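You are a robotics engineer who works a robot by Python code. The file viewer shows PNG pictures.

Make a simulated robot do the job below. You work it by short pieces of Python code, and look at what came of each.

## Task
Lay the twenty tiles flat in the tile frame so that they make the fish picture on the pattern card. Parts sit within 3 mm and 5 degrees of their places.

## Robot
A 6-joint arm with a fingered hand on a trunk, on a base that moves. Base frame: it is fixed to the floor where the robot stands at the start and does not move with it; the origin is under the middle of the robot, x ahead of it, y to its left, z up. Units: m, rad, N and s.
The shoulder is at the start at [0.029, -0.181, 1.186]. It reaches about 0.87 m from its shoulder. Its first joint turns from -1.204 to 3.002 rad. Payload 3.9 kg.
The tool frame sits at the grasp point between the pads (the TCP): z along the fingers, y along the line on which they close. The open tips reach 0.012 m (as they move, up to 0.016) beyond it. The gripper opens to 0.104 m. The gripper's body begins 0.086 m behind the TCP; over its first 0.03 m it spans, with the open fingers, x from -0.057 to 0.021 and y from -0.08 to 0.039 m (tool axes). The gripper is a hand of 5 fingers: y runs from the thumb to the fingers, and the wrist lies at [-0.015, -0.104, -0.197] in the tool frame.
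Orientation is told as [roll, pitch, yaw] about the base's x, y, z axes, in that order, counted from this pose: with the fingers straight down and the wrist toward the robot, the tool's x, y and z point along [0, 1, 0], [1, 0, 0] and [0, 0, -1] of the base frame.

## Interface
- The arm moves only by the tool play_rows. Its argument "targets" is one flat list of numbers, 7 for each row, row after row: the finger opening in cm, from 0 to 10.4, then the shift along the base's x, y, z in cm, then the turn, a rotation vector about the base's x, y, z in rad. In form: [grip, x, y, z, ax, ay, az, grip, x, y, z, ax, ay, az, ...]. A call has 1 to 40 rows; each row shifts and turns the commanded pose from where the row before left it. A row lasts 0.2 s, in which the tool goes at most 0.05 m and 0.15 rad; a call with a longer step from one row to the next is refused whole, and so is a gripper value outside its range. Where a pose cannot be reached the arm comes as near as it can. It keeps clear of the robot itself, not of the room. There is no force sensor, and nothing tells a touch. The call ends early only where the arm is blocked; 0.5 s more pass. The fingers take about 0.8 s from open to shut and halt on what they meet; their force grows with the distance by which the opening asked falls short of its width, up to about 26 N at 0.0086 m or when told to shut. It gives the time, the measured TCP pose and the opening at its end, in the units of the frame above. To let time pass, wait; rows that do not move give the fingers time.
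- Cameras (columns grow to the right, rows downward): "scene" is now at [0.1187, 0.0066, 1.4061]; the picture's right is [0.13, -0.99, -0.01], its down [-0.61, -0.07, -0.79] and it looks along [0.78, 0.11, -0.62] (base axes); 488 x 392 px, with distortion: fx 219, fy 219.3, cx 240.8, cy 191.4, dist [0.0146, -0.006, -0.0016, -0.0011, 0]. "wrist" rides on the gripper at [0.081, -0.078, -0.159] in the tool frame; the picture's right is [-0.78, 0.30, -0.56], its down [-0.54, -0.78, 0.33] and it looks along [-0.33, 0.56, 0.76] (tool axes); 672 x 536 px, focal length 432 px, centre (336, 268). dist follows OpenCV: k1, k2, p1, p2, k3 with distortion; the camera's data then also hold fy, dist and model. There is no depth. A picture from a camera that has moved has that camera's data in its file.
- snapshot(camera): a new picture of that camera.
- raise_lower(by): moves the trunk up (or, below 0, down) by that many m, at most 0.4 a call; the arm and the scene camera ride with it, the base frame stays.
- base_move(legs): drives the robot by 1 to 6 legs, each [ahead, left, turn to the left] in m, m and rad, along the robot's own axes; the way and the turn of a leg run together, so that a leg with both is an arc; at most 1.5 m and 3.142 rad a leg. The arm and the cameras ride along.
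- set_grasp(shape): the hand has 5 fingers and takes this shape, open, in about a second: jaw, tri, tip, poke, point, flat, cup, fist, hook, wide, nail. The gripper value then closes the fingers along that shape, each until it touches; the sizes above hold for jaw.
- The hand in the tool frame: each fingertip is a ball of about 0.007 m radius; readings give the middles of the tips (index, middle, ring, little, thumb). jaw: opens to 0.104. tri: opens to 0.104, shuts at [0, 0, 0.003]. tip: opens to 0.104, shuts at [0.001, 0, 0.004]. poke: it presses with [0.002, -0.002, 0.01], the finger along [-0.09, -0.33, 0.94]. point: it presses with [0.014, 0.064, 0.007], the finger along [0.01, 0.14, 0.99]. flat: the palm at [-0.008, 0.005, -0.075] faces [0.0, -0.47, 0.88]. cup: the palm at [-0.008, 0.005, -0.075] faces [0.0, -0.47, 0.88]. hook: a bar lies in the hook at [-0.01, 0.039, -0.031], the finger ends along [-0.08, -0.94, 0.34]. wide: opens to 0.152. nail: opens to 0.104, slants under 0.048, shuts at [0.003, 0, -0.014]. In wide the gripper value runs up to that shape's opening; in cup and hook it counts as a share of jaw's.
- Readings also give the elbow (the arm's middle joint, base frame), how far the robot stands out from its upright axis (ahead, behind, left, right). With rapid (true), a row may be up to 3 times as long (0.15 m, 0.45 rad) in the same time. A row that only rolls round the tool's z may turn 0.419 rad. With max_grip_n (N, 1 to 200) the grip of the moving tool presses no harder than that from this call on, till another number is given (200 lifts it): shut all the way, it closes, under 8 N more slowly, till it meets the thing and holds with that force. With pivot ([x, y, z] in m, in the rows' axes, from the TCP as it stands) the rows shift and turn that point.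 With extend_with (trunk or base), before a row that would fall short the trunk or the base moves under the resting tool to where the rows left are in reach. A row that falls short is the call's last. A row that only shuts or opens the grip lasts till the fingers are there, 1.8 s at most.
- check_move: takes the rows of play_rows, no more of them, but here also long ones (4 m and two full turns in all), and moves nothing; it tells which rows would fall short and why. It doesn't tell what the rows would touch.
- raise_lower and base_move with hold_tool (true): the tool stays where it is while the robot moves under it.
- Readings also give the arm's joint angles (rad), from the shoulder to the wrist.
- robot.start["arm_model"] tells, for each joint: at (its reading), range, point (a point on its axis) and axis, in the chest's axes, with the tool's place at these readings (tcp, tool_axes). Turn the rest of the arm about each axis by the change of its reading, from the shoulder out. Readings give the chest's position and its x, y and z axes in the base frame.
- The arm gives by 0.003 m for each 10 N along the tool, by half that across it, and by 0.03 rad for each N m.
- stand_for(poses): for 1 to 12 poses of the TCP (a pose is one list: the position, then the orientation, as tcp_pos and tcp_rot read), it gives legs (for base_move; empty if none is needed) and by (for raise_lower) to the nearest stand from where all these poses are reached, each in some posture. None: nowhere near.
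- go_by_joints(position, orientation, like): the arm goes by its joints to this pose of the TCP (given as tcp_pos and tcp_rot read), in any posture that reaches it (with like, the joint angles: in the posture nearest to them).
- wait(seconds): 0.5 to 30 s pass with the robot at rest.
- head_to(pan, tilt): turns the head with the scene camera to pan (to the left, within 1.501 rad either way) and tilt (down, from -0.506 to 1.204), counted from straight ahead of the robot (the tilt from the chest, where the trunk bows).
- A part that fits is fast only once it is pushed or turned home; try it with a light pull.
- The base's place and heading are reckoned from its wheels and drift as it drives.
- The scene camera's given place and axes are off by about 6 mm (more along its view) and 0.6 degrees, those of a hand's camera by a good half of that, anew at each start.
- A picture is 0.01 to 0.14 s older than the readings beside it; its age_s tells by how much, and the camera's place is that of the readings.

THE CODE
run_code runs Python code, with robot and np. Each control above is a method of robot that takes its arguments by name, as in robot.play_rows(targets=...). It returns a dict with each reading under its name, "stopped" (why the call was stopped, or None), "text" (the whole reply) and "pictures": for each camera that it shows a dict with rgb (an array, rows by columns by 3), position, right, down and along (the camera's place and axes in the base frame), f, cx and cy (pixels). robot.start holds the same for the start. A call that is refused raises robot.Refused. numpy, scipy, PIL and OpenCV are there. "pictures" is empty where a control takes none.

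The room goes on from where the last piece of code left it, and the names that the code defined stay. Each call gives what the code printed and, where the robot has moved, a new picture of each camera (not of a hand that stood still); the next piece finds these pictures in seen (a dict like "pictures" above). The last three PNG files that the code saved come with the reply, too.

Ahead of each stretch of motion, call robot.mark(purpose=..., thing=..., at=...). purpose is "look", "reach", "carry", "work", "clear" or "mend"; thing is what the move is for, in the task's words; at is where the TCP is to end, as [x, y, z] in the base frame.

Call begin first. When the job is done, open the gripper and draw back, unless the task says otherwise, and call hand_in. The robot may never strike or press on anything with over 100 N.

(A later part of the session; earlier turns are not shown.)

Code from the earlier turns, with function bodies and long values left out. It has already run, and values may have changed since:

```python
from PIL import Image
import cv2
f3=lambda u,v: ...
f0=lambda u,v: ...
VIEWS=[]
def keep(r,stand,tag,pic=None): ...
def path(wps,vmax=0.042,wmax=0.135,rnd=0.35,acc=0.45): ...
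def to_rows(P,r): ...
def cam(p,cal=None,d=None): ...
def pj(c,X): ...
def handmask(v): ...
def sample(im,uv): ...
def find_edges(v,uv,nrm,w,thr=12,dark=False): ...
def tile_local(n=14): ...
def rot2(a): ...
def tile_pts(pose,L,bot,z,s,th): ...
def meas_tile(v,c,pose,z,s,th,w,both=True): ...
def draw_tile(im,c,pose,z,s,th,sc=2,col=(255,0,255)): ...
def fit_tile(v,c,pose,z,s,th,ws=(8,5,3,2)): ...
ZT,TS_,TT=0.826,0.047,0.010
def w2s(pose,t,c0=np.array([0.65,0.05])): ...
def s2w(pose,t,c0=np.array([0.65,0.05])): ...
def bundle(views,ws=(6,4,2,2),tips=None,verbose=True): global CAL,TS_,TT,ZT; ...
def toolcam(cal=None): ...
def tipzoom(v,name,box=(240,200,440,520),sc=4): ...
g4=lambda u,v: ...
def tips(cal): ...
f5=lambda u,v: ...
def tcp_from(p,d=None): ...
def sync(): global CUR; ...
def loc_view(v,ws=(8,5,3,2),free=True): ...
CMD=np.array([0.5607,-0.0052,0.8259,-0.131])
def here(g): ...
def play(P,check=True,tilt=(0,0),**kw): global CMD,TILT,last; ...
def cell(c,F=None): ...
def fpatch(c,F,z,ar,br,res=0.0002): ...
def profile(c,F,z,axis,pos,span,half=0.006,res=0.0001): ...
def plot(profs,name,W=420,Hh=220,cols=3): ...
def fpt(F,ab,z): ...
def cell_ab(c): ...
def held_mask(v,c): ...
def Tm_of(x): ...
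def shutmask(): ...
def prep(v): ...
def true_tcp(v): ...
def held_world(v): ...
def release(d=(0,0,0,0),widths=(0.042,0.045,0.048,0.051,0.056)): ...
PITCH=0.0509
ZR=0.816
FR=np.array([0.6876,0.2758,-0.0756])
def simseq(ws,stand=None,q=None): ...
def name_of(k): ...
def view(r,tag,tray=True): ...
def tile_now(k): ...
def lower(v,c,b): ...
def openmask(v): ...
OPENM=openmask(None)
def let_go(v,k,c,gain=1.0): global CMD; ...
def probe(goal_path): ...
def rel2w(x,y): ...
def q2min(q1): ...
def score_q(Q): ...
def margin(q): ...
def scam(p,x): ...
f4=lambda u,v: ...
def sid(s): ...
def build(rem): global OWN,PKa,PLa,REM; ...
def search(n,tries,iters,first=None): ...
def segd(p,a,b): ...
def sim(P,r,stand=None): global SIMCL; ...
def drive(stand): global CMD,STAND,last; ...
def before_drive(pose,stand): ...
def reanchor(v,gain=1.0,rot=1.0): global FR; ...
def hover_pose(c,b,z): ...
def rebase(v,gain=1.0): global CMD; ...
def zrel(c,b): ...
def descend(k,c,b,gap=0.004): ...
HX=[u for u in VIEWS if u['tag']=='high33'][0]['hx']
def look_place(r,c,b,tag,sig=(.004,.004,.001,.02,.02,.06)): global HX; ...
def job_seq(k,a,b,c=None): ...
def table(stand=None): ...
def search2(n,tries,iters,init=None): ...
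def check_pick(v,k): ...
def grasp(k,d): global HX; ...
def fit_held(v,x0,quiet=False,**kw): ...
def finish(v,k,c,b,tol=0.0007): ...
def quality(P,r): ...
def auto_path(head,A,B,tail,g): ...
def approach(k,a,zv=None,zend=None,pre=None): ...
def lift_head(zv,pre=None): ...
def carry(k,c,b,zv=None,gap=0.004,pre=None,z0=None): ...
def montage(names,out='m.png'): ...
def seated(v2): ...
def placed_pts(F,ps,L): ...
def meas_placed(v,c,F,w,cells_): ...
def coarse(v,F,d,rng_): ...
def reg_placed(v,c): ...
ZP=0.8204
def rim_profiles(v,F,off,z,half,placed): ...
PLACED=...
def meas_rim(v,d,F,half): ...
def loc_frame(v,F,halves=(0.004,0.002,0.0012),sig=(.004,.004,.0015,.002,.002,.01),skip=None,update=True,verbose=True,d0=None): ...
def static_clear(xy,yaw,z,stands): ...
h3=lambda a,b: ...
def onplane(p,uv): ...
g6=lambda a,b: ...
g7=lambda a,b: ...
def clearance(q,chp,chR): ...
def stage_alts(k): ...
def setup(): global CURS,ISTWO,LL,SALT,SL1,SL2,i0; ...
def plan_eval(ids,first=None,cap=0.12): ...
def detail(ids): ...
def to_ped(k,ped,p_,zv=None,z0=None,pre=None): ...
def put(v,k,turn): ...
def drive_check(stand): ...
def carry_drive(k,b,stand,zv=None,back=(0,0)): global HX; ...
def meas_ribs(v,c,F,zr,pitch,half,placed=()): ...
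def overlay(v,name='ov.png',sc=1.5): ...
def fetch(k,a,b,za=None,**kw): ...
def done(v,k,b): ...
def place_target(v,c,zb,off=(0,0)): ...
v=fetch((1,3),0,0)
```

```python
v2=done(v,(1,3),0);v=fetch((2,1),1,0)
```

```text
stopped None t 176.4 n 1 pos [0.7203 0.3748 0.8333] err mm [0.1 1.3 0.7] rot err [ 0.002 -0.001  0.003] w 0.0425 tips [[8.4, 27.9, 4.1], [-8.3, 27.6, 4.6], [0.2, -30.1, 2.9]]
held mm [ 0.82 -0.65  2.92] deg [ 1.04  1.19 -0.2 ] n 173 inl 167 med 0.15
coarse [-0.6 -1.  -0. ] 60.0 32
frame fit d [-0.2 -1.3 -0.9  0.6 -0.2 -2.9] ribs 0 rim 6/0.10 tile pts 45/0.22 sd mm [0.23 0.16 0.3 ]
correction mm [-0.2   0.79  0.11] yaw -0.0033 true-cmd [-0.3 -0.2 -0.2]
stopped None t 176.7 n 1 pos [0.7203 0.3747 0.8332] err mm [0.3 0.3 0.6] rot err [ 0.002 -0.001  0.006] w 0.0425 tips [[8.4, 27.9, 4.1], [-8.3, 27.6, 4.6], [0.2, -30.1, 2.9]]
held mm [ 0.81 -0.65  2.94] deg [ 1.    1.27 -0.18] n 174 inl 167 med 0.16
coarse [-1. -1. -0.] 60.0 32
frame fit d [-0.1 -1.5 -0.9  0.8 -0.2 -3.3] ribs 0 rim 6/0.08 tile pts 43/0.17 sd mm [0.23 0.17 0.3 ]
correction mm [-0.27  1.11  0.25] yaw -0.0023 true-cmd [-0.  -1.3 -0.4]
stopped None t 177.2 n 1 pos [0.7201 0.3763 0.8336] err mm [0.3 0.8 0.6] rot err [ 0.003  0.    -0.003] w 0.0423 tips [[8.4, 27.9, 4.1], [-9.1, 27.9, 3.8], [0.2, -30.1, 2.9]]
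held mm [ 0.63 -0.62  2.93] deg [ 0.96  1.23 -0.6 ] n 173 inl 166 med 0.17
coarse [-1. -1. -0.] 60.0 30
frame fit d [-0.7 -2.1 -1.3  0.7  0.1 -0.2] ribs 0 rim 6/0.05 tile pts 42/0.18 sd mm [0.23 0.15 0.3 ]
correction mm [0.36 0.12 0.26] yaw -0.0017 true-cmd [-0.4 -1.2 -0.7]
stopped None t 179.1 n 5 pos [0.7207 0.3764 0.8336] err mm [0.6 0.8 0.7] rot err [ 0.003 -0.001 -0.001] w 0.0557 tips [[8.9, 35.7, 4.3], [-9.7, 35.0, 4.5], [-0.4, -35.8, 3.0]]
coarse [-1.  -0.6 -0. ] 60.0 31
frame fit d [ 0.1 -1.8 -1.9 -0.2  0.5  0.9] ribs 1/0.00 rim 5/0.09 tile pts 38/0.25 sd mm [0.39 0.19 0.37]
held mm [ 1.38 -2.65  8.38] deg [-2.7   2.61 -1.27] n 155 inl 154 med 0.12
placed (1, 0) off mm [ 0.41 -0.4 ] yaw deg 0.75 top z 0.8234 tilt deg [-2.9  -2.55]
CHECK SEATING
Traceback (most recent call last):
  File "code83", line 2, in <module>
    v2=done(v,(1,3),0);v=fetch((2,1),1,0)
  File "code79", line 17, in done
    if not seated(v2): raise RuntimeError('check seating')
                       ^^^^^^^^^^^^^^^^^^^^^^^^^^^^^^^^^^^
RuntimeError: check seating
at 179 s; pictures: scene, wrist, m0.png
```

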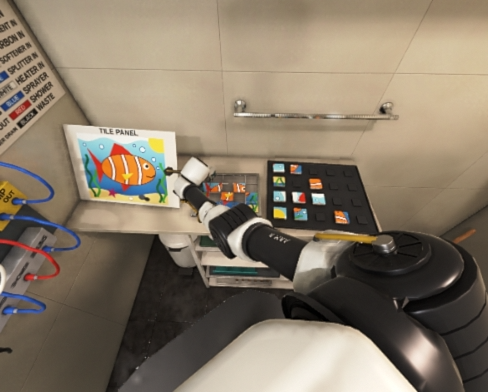

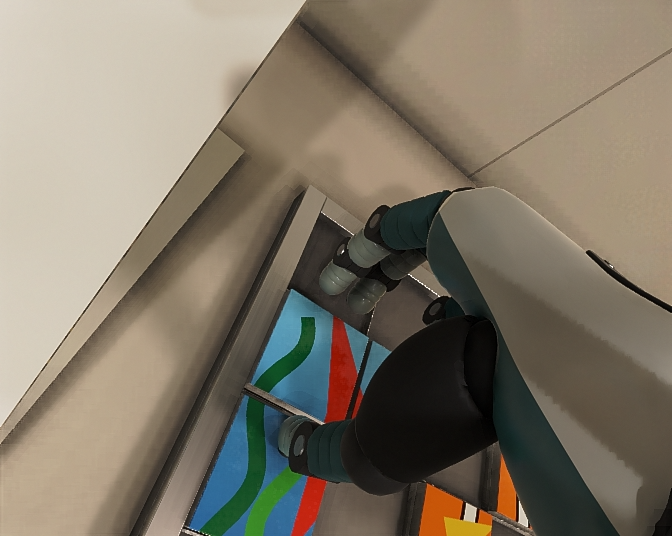

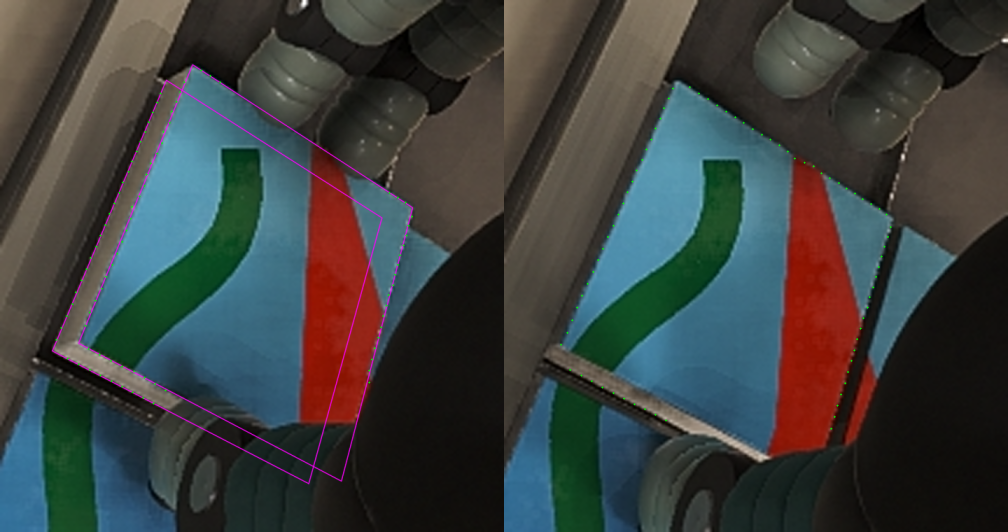

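```python
vb=VIEWS[-1];PLACED.pop((1,0),None)
loc_frame(vb,FR,d0=vb['d'],update=False)
x=fit_held(vb,vb['hx'],ws=(2,1.5),sig=(.01,.01,.01,.2,.2,.2),bottom=False)
def corners_f(v):
    top,R=held_world(v);out=[]
    for a,b in ((1,1),(1,-1),(-1,-1),(-1,1)):
        for z in (0,-TT):
            P=top+R@np.array([a*0.024,b*0.024,z]);out.append(np.r_[rot2(-FR[2])@(P[:2]-FR[:2]),P[2]])
    return np.array(out)
Cn=corners_f(vb);c0=cell_ab((1,0))*PITCH
for P in Cn[1::2]: print('bottom corner rel. cell mm',((P[:2]-c0)*1000).round(1),'above floor',round((P[2]-(ZP-TT))*1000,1))
c=cam(vb['p'],d=vb['d']);x0_,y0_,sc=210,260,7;im=cv2.resize(vb['p']['rgb'][y0_:450,x0_:410],None,fx=sc,fy=sc,interpolation=cv2.INTER_CUBIC);im=(255*(im/255.)**0.75).astype(np.uint8)
raw=im.copy()
Lc=np.array([[1,1],[-1,1],[-1,-1],[1,-1.]])
for half,z,col in ((0.024,ZP,(255,0,255)),(PITCH/2-0.0007,ZR+0.002,(255,255,0))):
    uv=(pj(c,fpt(FR,c0+Lc*half,z))-[x0_,y0_]+.5)*sc-.5;cv2.polylines(im,[np.round(uv*16).astype(np.int32)],True,col,1,cv2.LINE_AA,4)
Image.fromarray(im).save('z.png');Image.fromarray(raw).save('z2.png')
```

```text
frame fit d [-0.7 -1.6 -1.6  0.4  0.1 -0.3] ribs 0 rim 5/0.05 tile pts 42/0.23 sd mm [0.31 0.18 0.36]
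held mm [ 1.48 -2.75  8.17] deg [-2.64  2.73 -1.26] n 154 inl 154 med 0.12
bottom corner rel. cell mm [22.2 25.9] above floor 5.8
bottom corner rel. cell mm [ 22.9 -22. ] above floor 3.4
bottom corner rel. cell mm [-25.1 -22.6] above floor 1.1
bottom corner rel. cell mm [-25.7  25.3] above floor 3.5
at 179 s; pictures: z.png, z2.png
```

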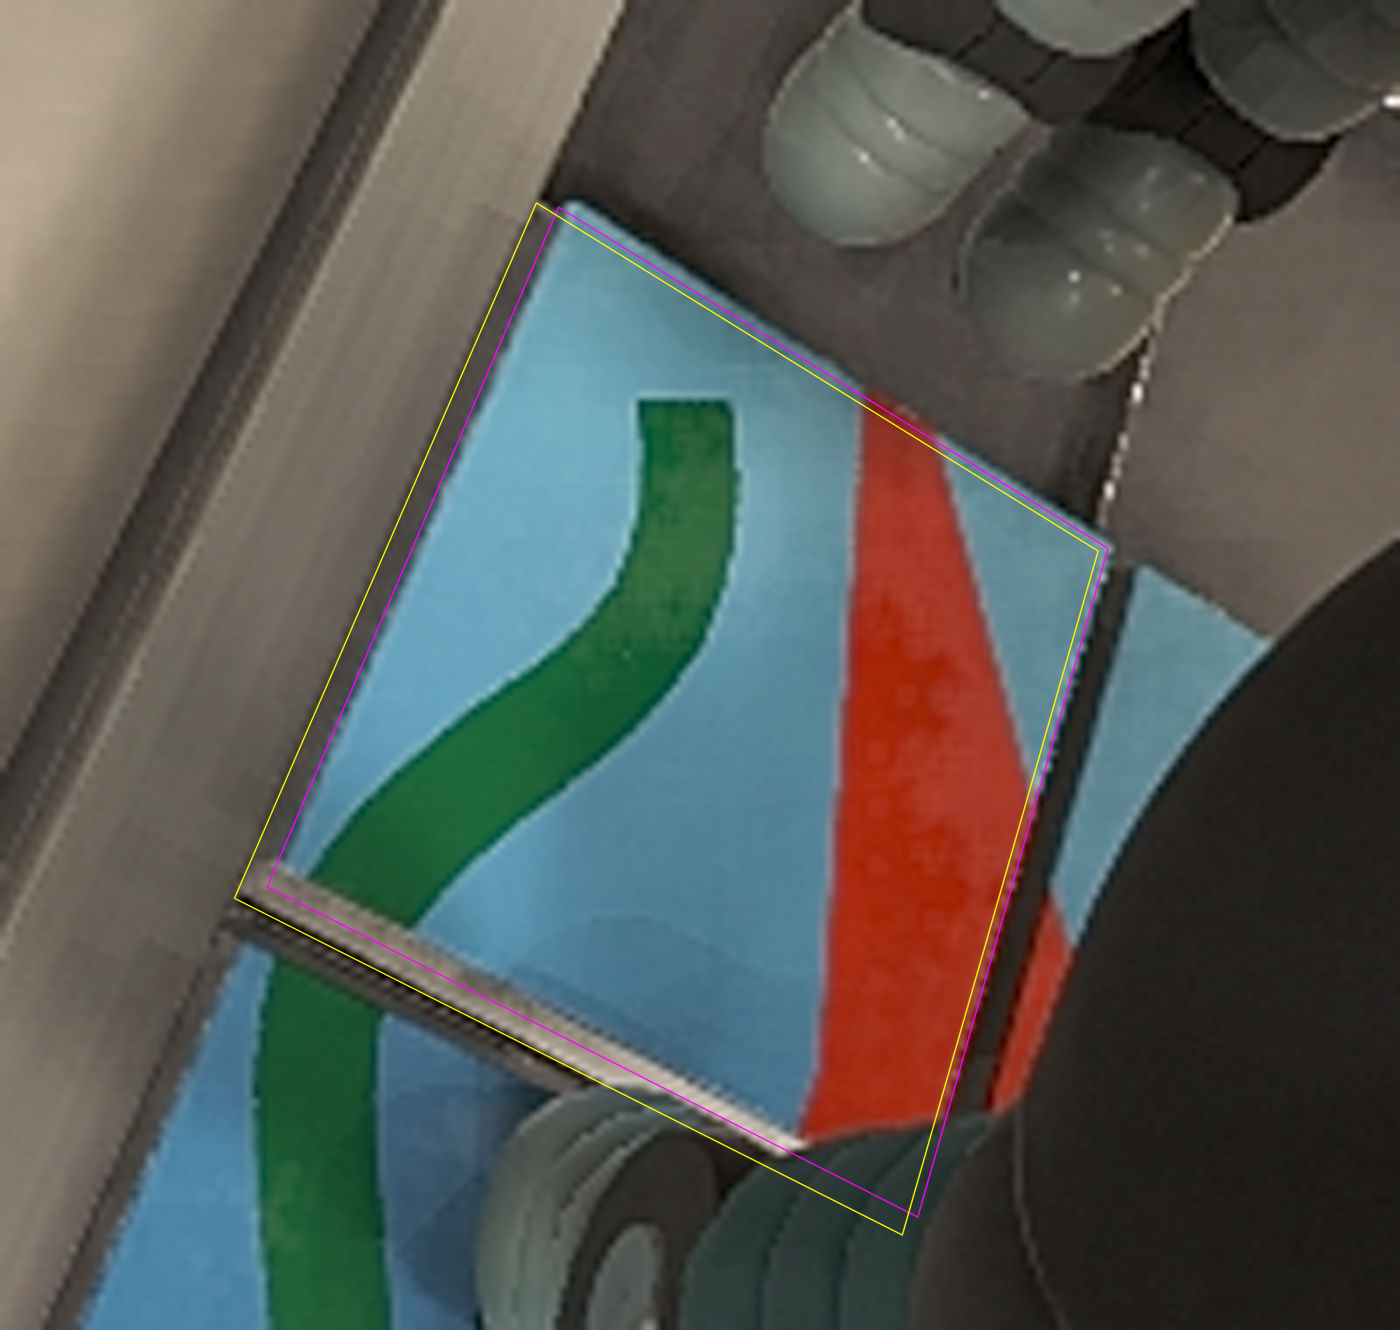

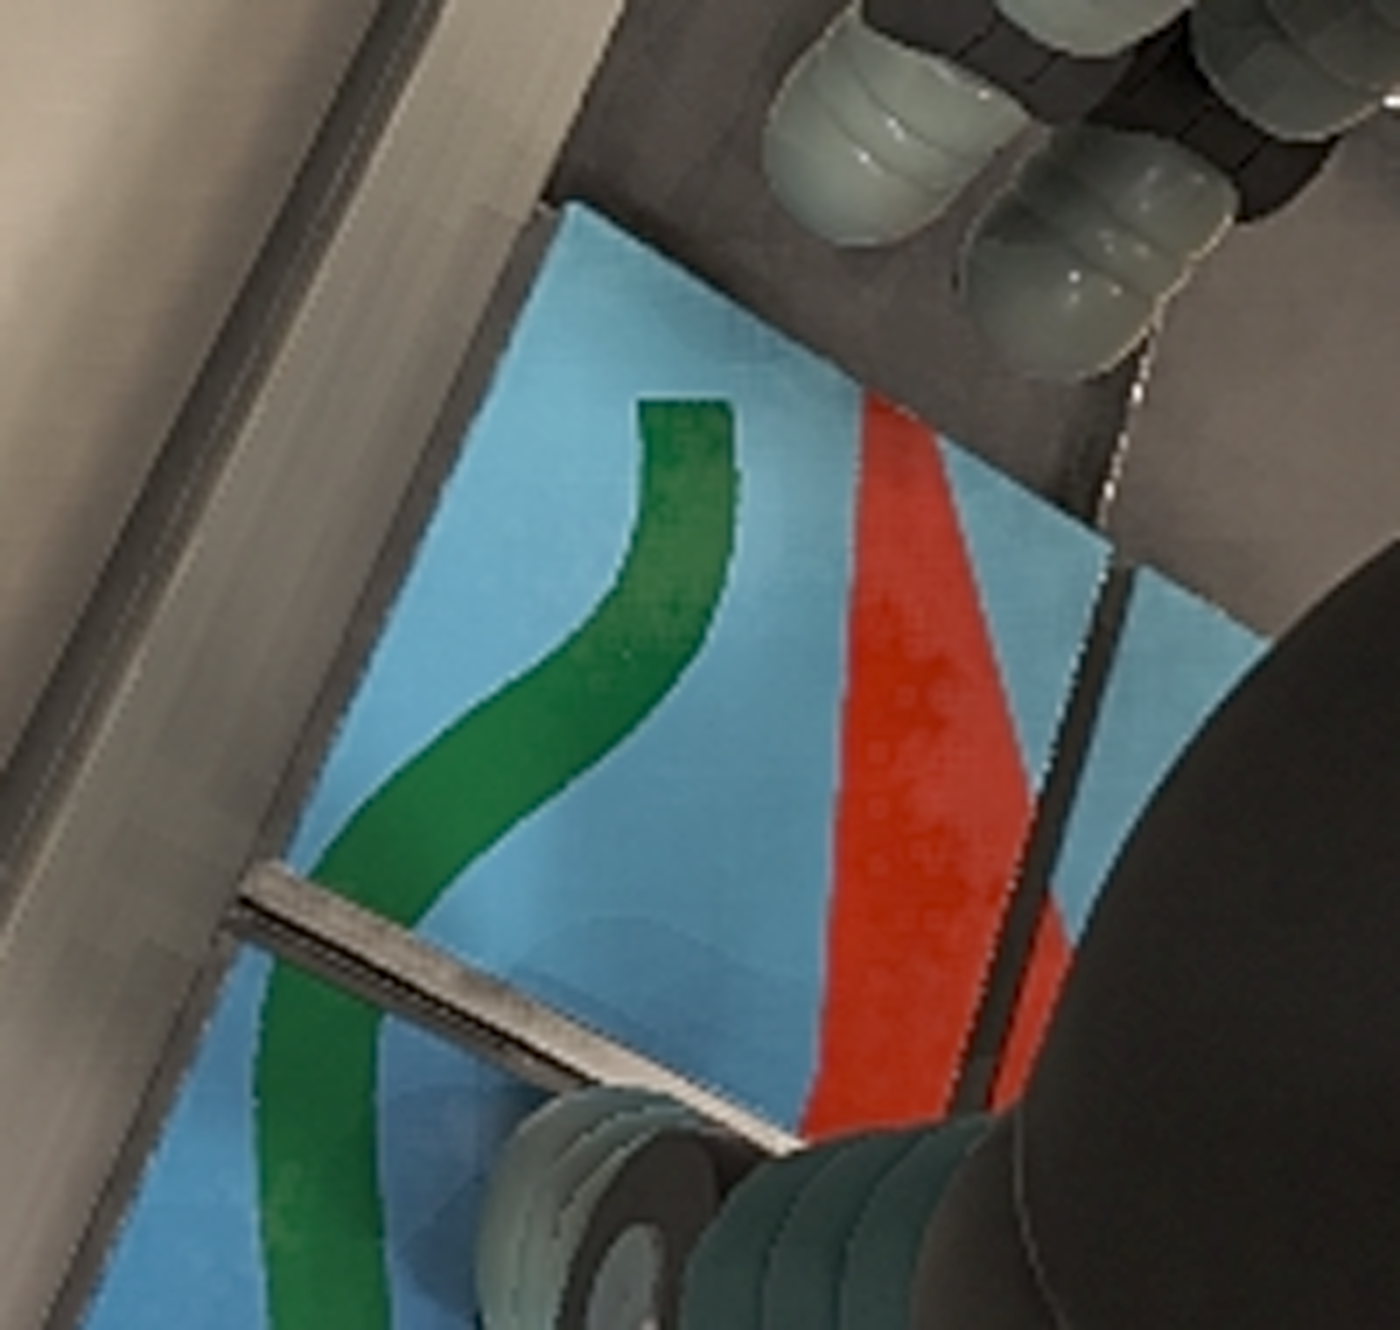

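```python
p,Rt=true_tcp(vb);cc=cell((1,0))
for dx,dy in ((0.001,-0.0004),(0.0008,0),(0.0013,-0.0006)):
    x0=np.r_[Rt.T@(np.r_[cc[:2]+[dx,dy],ZP]-p),0,0,-0.01]
    x=fit_held(vb,x0,ws=(1.5,1.5,1.2),sig=(.01,.01,.01,.2,.2,.2),bottom=False,name='held.png');top,R=held_world(vb);print(top,np.degrees(R[:2,2]))
for P in corners_f(vb)[1::2]: print('bottom corner rel. cell mm',((P[:2]-c0)*1000).round(1),'above floor',round((P[2]-(ZP-TT))*1000,1))
```

```text
held mm [-0.27  0.24 12.13] deg [ 0.32 -0.    0.12] n 163 inl 163 med 0.1
[0.7202 0.3746 0.8199] [ 0.2735 -0.2173]
held mm [-0.27  0.24 12.13] deg [0.32 0.01 0.12] n 163 inl 163 med 0.09
[0.7202 0.3746 0.8199] [ 0.2684 -0.2231]
held mm [-0.28  0.24 12.15] deg [ 0.32 -0.01  0.12] n 163 inl 163 med 0.1
[0.7202 0.3746 0.8198] [ 0.2673 -0.2079]
bottom corner rel. cell mm [25.4 23.2] above floor -0.6
bottom corner rel. cell mm [ 24.9 -24.8] above floor -0.7
bottom corner rel. cell mm [-23.1 -24.3] above floor -0.5
bottom corner rel. cell mm [-22.6  23.7] above floor -0.4
at 179 s; pictures: held.png
```

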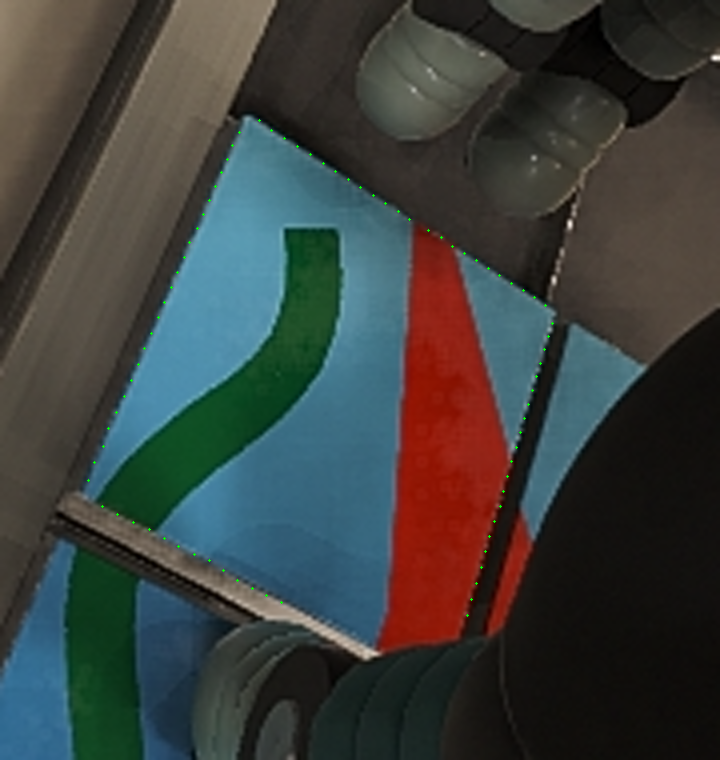

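```python
reg_placed(vb,(1,0));seated(vb)
def chroma_img(v):
    f=cv2.GaussianBlur(v['p']['rgb'].astype(np.float32),(0,0),0.6);l=f.mean(2,keepdims=True)
    return (f-l*np.array([1.07,1.0,0.93],np.float32))*1.8+0.45*l
def let_go(v,k,c,gain=1.0):
    global CMD
    d=(v['g']-CMD)*gain;d[2]=0
    robot.mark(purpose='clear',thing=name_of(k),at=[float(a) for a in (CMD+d)[:3]])
    top,R=held_world(v);drop=top[2]-ZP
    r=release(d);v2=view(r,'rel%d%d'%c,tray=False);prep(v2);v2['m']=OPENM
    x0=HX.copy();x0[2]+=drop;x0[3:5]=0
    v2['held']=Tm_of(x0);loc_frame(v2,FR)
    p,Rt=true_tcp(v2);cc=cell(c);x0[:3]=Rt.T@(np.r_[cc[:2],ZP]-p);f0=v2['f'];v2['f']=chroma_img(v2)
    x=fit_held(v2,x0,ws=(3.5,2.5,2,1.5),sig=(.004,.004,.003,.05,.05,.06),bottom=False,quiet=True);v2['f']=f0
    fit_held(v2,x,ws=(1.2,1.2),sig=(.004,.004,.003,.05,.05,.06),name='held.png',bottom=False);reg_placed(v2,c)
    CMD[:3]+=0.6*(p-CMD[:3]);return v2
def place_target(v,c,zb,off=(0,0)):
    top,R=held_world(v);bot=top-R[:,2]*TT*0.7;cc=cell(c);p,Rt=true_tcp(v)
    yaw=np.arctan2(R[1,0],R[0,0]);dy=(cc[2]-0.3*v['hx'][5]*(abs(v['hx'][5])>0.015)-yaw+np.pi/4)%(np.pi/2)-np.pi/4
    bias=(Rt@np.array([0.0003,-0.0005,0]))[:2]*(zb>ZP-0.001)
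    arm=(bot-p)[:2];d=np.r_[cc[:2]+bias-p[:2]-rot2(dy)@arm,zb-(top[2]-TT)]
    print('correction mm',(d*1000).round(2),'yaw',round(dy,4),'true-cmd',((p-CMD[:3])*1000).round(1))
    return np.r_[CMD[:3]+d,CMD[3]+dy]
def finish(v,k,c,b,tol=0.00085):
    v=lower(v,c,b)
    for _ in range(2):
        e=v['g']-CMD
        if np.abs(e[:2]).max()<=tol and abs(e[3])<0.016 and e[2]>-0.0012: break
        v=lower(v,c,b)
    e=v['g']-CMD
    if np.abs(e[:2]).max()>tol+0.0002: raise RuntimeError('not centred')
    import shutil;shutil.copy('held.png','before.png')
    return let_go(v,k,c)
v=fetch((2,1),1,0)
```

```text
placed (1, 0) off mm [ 0.93 -0.3 ] yaw deg -0.63 top z 0.8198 tilt deg [ 0.27 -0.21]
SEATED
path (0, 1, 0) quality 0.21 ik err 0.0000, margin 0.21, det -0.0126, max dq 0.24 | rail 0.111(wrist2) wall 0.151(knuckle) card 0.044(palm)
stopped None t 183.0 n 17 pos [ 0.6388 -0.0158  0.8272] err mm [-0.8  0.7  0.5] rot err [ 0.003 -0.007 -0.006] w 0.0611 tips [[9.9, 37.0, 3.6], [-9.4, 38.1, 4.4], [0.7, -37.2, 3.2]]
tray fit d [ 0.4  0.2 -0.2  2.2  0.1  0.1] 252 0.12
held mm [-0.62 -1.19  3.91] deg [ 0.4  -0.15 -0.47] n 209 inl 206 med 0.14
pick error mm [ 0.5 -1.2 -1.5] yaw 0.008 (tray: z 3.8) tilt [ 0.003 -0.009] true-cmd [-0.4  1.2  0.4]
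stopped None t 184.9 n 2 pos [ 0.6388 -0.0163  0.8263] err mm [-1.3  1.5  1.1] rot err [ 0.005 -0.007 -0.006] w 0.0427 tips [[8.9, 28.8, 4.1], [-9.6, 29.0, 3.7], [-0.1, -30.3, 3.6]]
held mm [-0.02  0.16  1.8 ] deg [ 0.72 -0.36  0.08] n 156 inl 152 med 0.18
path (0, 1, 0) quality 0.23 ik err 0.0000, margin 0.23, det -0.0138, max dq 0.21 | rail 0.101(palm) wall 0.100(knuckle) card 0.075(cam)
stopped None t 189.0 n 18 pos [0.7622 0.2713 0.8372] err mm [0.3 1.4 2.5] rot err [-0.     0.002 -0.002] w 0.0431 tips [[8.9, 28.8, 4.1], [-9.6, 29.0, 3.7], [-0.1, -30.3, 3.6]]
held mm [-0.52  0.12  2.06] deg [ 1.63 -0.66  0.01] n 157 inl 156 med 0.1
coarse [-1.4 -0.2 -0. ] 55.8 75
frame fit d [-0.9 -0.4 -1.8  1.   0.3 -3.2] ribs 4/0.04 rim 7/0.11 tile pts 82/0.14 sd mm [0.11 0.07 0.19]
correction mm [ 0.68 -0.01 -4.94] yaw 0.0037 true-cmd [-0.9  0.9  0.6]
at 189 s; pictures: scene, wrist, m.png, ov.png
```

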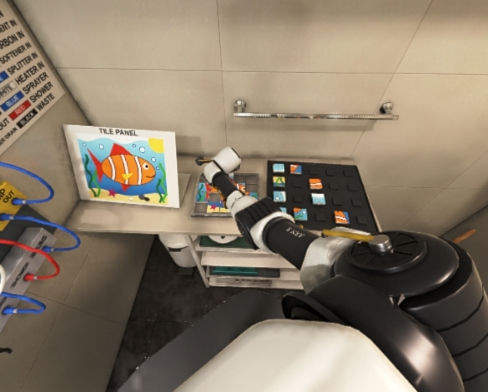

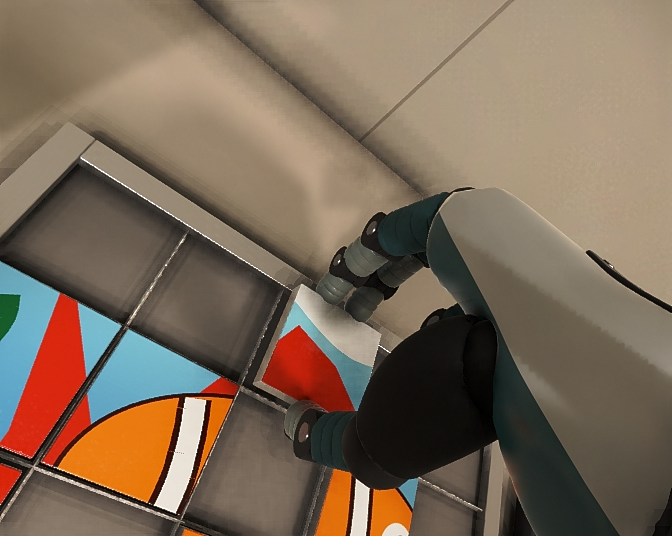

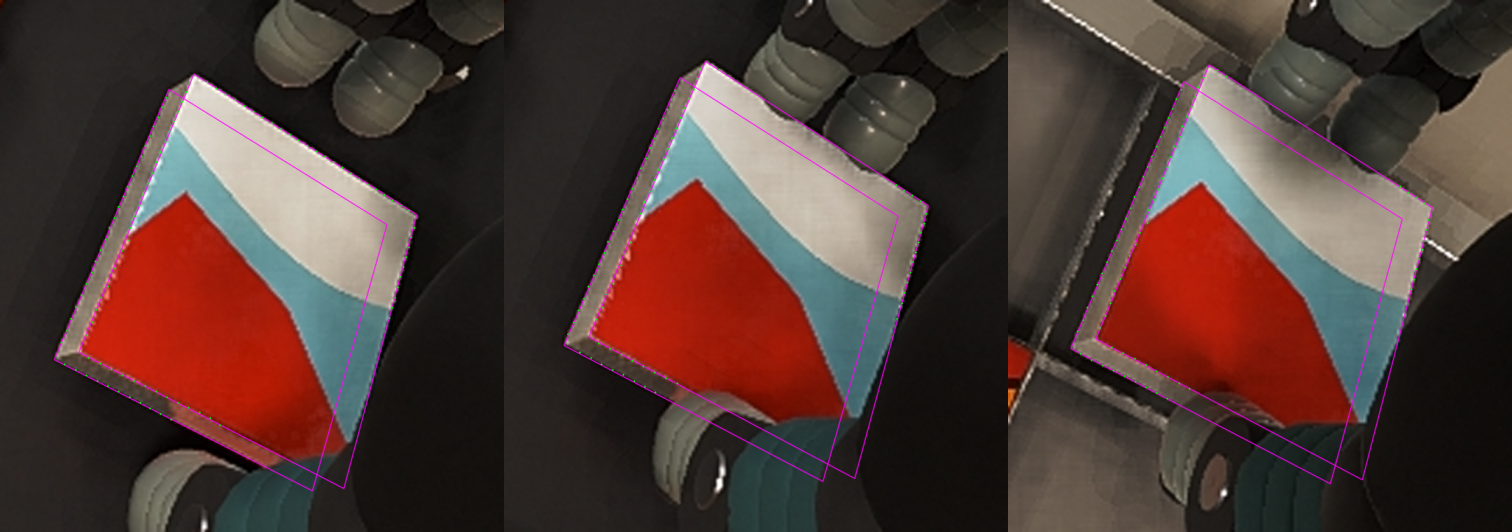

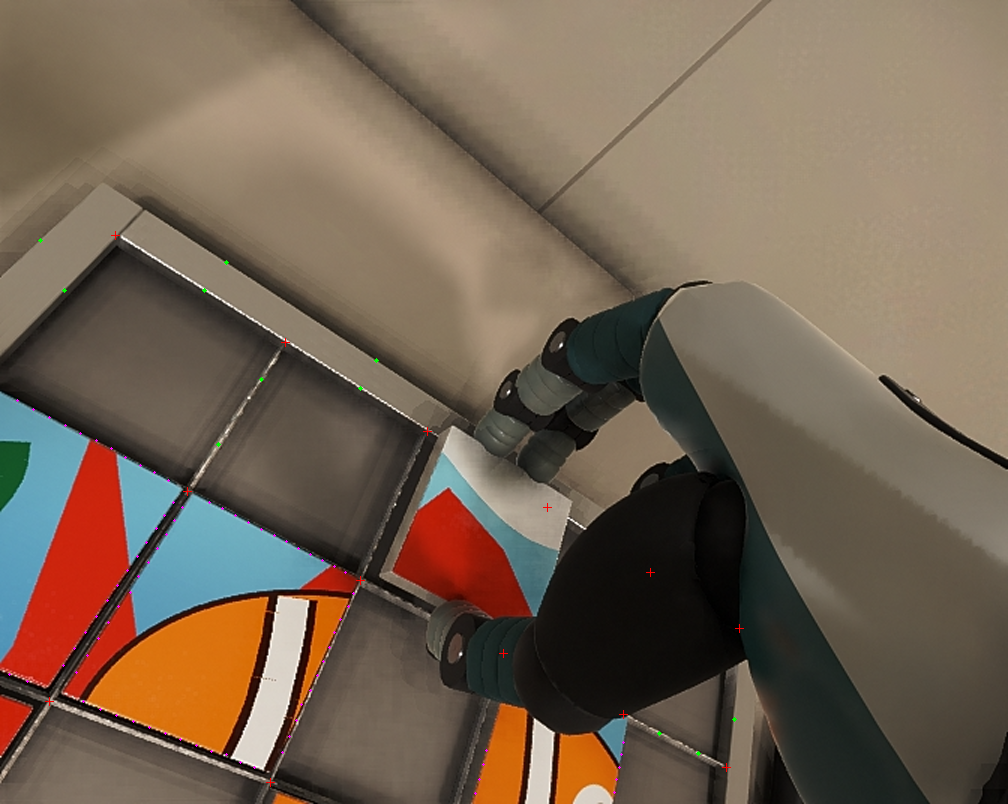

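```python
v2=done(v,(2,1),0);v=fetch((2,0),-1,0)
```

```text
stopped None t 190.0 n 3 pos [0.7621 0.272  0.8328] err mm [-0.5  2.1  3. ] rot err [ 0.001  0.001 -0.006] w 0.0426 tips [[8.9, 28.8, 4.1], [-9.6, 29.0, 3.7], [1.1, -30.2, 2.9]]
held mm [ 0.03 -0.13  2.06] deg [ 1.53 -0.72  1.07] n 161 inl 159 med 0.1
coarse [-1.  -1.8 -0. ] 54.0 77
frame fit d [-0.8 -2.1 -2.3  1.1  0.8 -1.4] ribs 4/0.05 rim 7/0.21 tile pts 77/0.15 sd mm [0.1  0.06 0.19]
correction mm [ 0.78  0.19 -0.03] yaw 0.0156 true-cmd [-1.5  0.1  0.6]
stopped None t 191.7 n 5 pos [0.7628 0.2721 0.8317] err mm [-0.6  2.   1.9] rot err [ 0.002 -0.007 -0.006] w 0.0559 tips [[9.8, 34.1, 3.9], [-9.0, 34.7, 4.0], [-0.3, -36.1, 4.0]]
coarse [-0.6 -1.  -0. ] 56.8 75
frame fit d [-0.6 -1.2 -1.3 -0.   0.6  0.4] ribs 4/0.05 rim 7/0.15 tile pts 80/0.19 sd mm [0.1  0.06 0.18]
held mm [-1.05  0.45 10.53] deg [ 0.74 -0.3   1.19] n 165 inl 163 med 0.09
placed (0, 2) off mm [0.23 0.3 ] yaw deg -0.35 top z 0.8198 tilt deg [0.41 0.15]
SEATED
-----
path (0, 1, 0) quality 0.24 ik err 0.0000, margin 0.24, det -0.0186, max dq 0.14 | rail 0.071(cam) wall 0.100(knuckle) card 0.076(cam)
stopped None t 195.7 n 18 pos [0.6532 0.0615 0.8278] err mm [2.1 0.  1.1] rot err [-0.001 -0.005  0.003] w 0.0634 tips [[9.3, 38.1, 4.0], [-7.7, 37.2, 4.2], [-0.3, -39.1, 2.7]]
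tray fit d [-1.6  1.6 -1.1 -0.4  1.2 -0.3] 430 0.2
held mm [-0.16  1.74  3.84] deg [0.21 0.11 0.17] n 205 inl 189 med 0.18
pick error mm [-0.4 -1.7 -1.4] yaw -0.003 (tray: z 3.5) tilt [-0.003 -0.006] true-cmd [0.3 1.6 0.1]
stopped None t 197.4 n 2 pos [0.6525 0.0613 0.8256] err mm [1.8 1.6 0.3] rot err [-0.002 -0.004 -0.003] w 0.0432 tips [[9.3, 26.7, 3.7], [-9.1, 27.8, 3.0], [0.0, -30.7, 3.0]]
held mm [-0.59 -1.4   1.42] deg [-0.35 -0.6  -0.77] n 147 inl 133 med 0.15
path (0, 1, 0) quality 0.24 ik err 0.0000, margin 0.24, det -0.0230, max dq 0.14 | rail 0.071(cam) wall 0.098(knuckle) card 0.121(cam)
stopped None t 201.7 n 19 pos [0.7607 0.2203 0.8346] err mm [1.1 0.8 0.3] rot err [-0.    -0.003 -0.002] w 0.0424 tips [[9.3, 26.7, 3.7], [-8.9, 26.8, 4.7], [0.0, -30.7, 3.0]]
held mm [-0.91 -1.68  1.78] deg [ 0.57  0.68 -0.71] n 150 inl 140 med 0.17
coarse [-0.2 -0.6 -0. ] 56.0 80
frame fit d [-0.7 -0.6  0.5  0.1  0.1 -0. ] ribs 2/0.05 rim 7/0.15 tile pts 102/0.17 sd mm [0.21 0.07 0.18]
correction mm [-0.5   0.39 -2.59] yaw 0.0025 true-cmd [0.4 0.2 0.8]
at 202 s; pictures: scene, wrist, m0.png, m.png, ov.png
```

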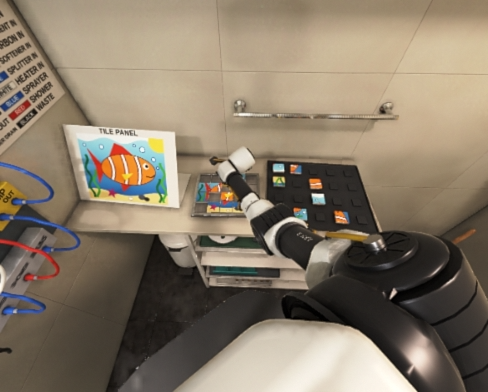

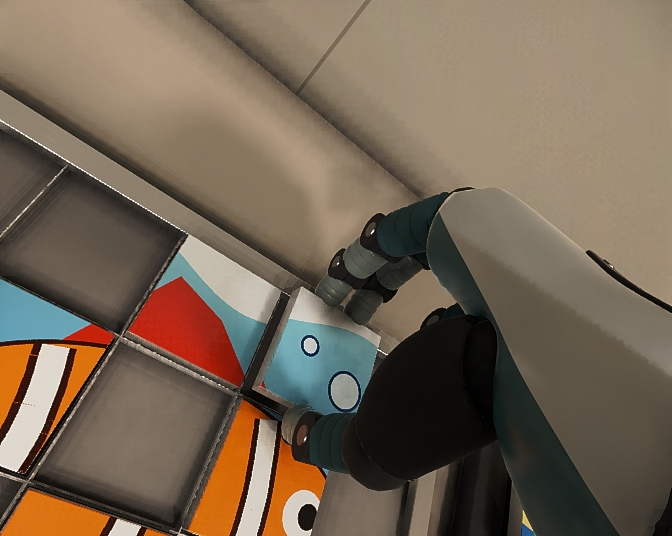

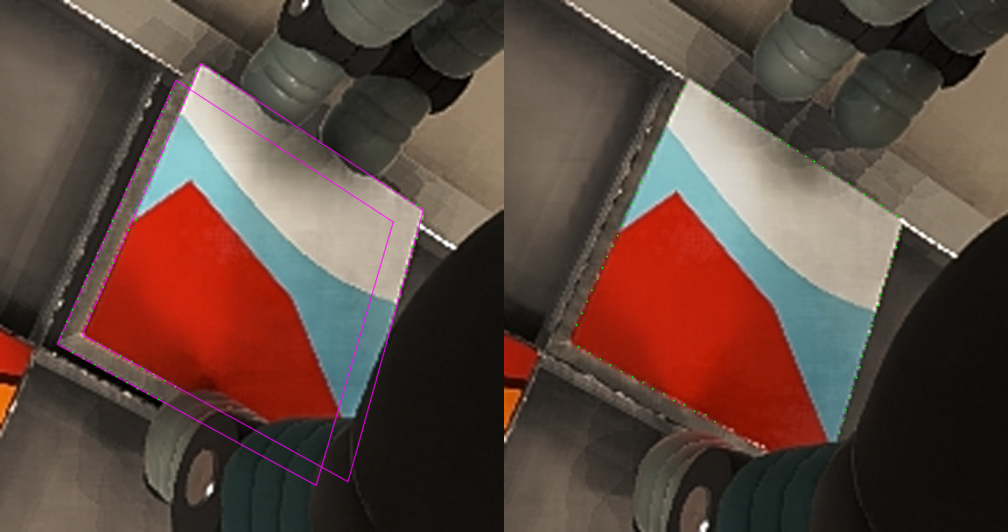

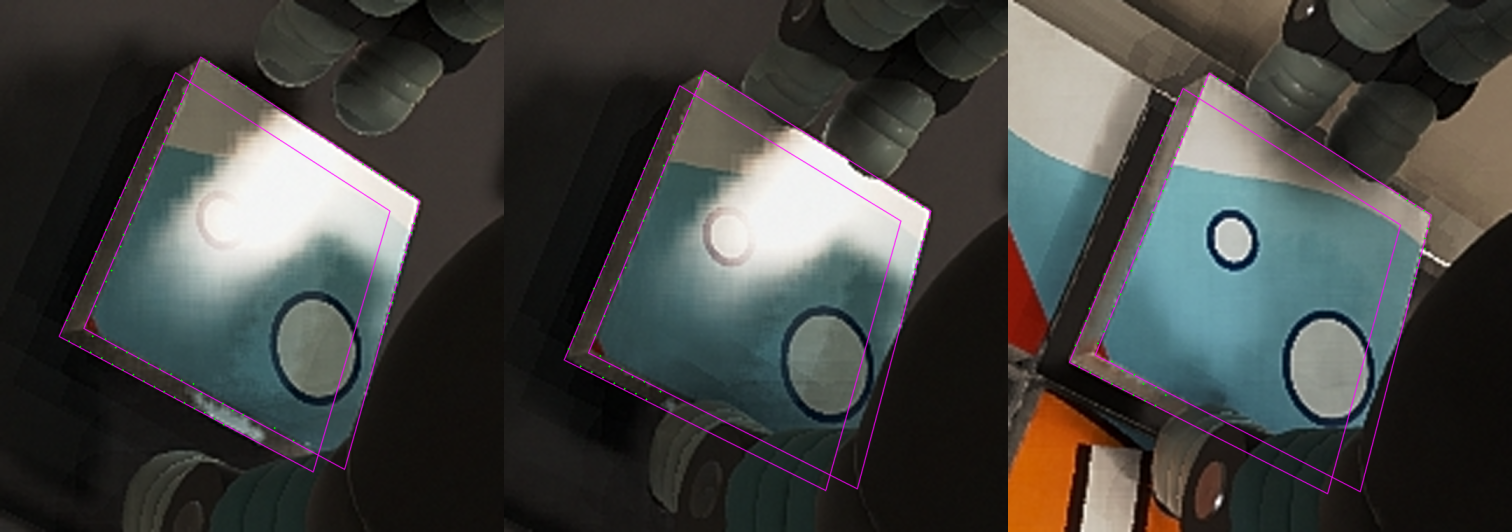

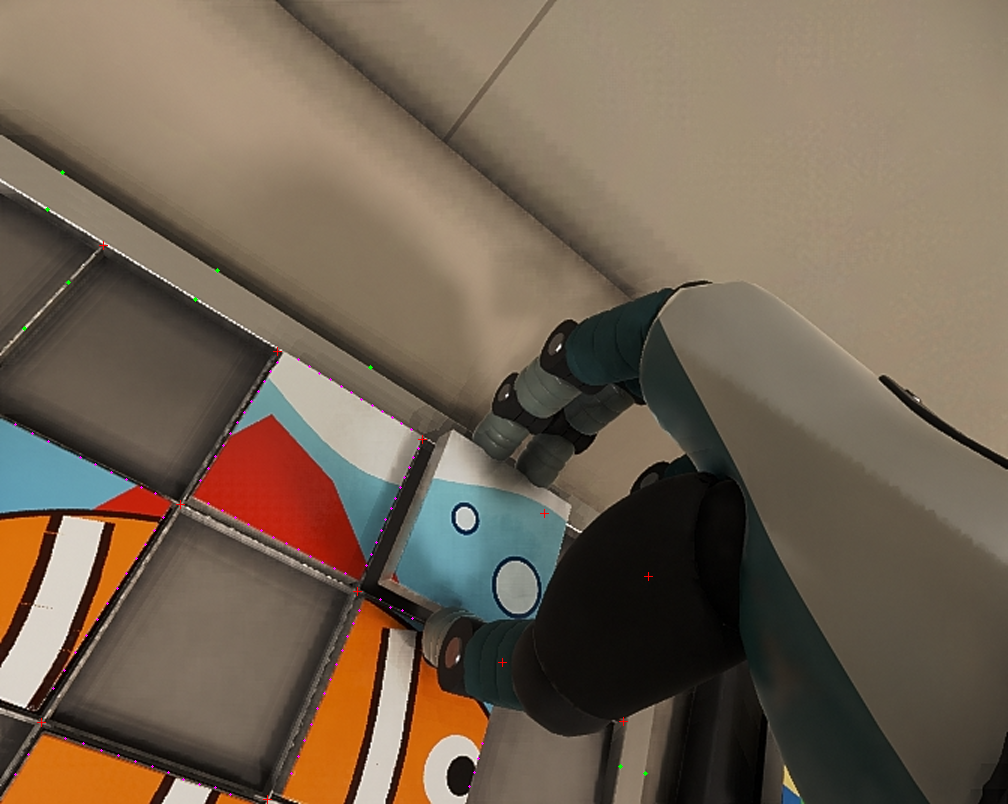

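```python
v2=done(v,(2,0),0);v=fetch((3,3),1,0)
```

```text
stopped None t 202.1 n 1 pos [0.7602 0.2205 0.8328] err mm [1.1 0.5 1.1] rot err [-0.002 -0.003 -0.006] w 0.0424 tips [[9.3, 26.7, 3.7], [-8.9, 26.8, 4.7], [0.0, -30.7, 3.0]]
held mm [-0.9  -1.75  1.73] deg [ 0.55  0.79 -0.86] n 149 inl 143 med 0.2
coarse [-1.  -0.6 -0. ] 56.8 79
frame fit d [-1.1 -0.6  0.   0.6 -0.3  1.2] ribs 2/0.14 rim 7/0.12 tile pts 101/0.18 sd mm [0.23 0.07 0.17]
correction mm [ 0.29  0.12 -0.36] yaw 0.0002 true-cmd [0.1 0.  1.1]
stopped None t 203.9 n 5 pos [0.7601 0.2205 0.8327] err mm [0.7 0.4 1.1] rot err [-0.002 -0.003 -0.006] w 0.0563 tips [[8.8, 35.1, 4.4], [-9.0, 35.8, 4.5], [-0.1, -36.1, 2.8]]
coarse [-0.6 -0.2 -0. ] 56.2 76
frame fit d [-1.  -0.5  0.2  0.7 -0.2  0.6] ribs 2/0.12 rim 7/0.09 tile pts 88/0.16 sd mm [0.23 0.07 0.19]
held mm [-1.64 -0.89 12.38] deg [-0.2   0.35 -1.99] n 156 inl 151 med 0.13
placed (0, 3) off mm [ 0.18 -0.6 ] yaw deg 1.07 top z 0.8205 tilt deg [-0.38 -0.27]
SEATED
-----
path (0, 1, 0) quality 0.11 ik err 0.0000, margin 0.33, det -0.0079, max dq 0.39 | rail 0.103(palm) wall 0.098(knuckle) card 0.121(cam)
stopped None t 208.5 n 17 pos [ 0.5372 -0.1609  0.8266] err mm [ 1.6 -0.3 -0.1] rot err [ 0.004 -0.005 -0.007] w 0.0614 tips [[9.4, 37.7, 3.9], [-8.8, 36.8, 4.1], [-0.5, -39.5, 2.7]]
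tray fit d [ 0.   0.8 -0.5  1.4 -1.9  0.7] 342 0.13
held mm [ 1.25 -0.87  3.54] deg [ 0.18  0.14 -0.04] n 230 inl 213 med 0.26
pick error mm [-1.4 -0.6 -1.1] yaw 0.001 (tray: z 2.9) tilt [ 0.002 -0.007] true-cmd [ 1.8  0.8 -0.4]
stopped None t 210.2 n 2 pos [ 0.5362 -0.1618  0.8259] err mm [ 2.  -0.6  0.4] rot err [ 0.002 -0.005 -0.008] w 0.0431 tips [[8.7, 27.7, 3.9], [-8.0, 27.6, 4.3], [0.4, -30.8, 3.8]]
held mm [-0.86 -0.22  2.68] deg [-0.46  0.5  -0.66] n 158 inl 144 med 0.29
path (0.3, 1, 0) quality 0.17 ik err 0.0000, margin 0.37, det -0.0097, max dq 0.31 | rail 0.180(palm) wall 0.201(knuckle) card 0.165(cam)
stopped None t 214.8 n 20 pos [0.6575 0.2291 0.8364] err mm [0.5 1.4 0.8] rot err [ 0.001 -0.006  0.001] w 0.043 tips [[8.7, 27.7, 3.9], [-8.0, 27.6, 4.3], [1.1, -30.4, 2.5]]
held mm [-0.33 -0.44  2.9 ] deg [1.12 0.63 0.46] n 161 inl 156 med 0.2
coarse [ 0.2 -1.  -0. ] 56.4 302
frame fit d [-0.2 -1.   0.6  1.1 -0.3  0.8] ribs 2/0.20 rim 5/0.10 tile pts 325/0.13 sd mm [0.16 0.1  0.14]
correction mm [-0.75 -0.96 -4.42] yaw 0.018 true-cmd [0.5 0.7 1.4]
at 215 s; pictures: scene, wrist, m0.png, m.png, ov.png
```

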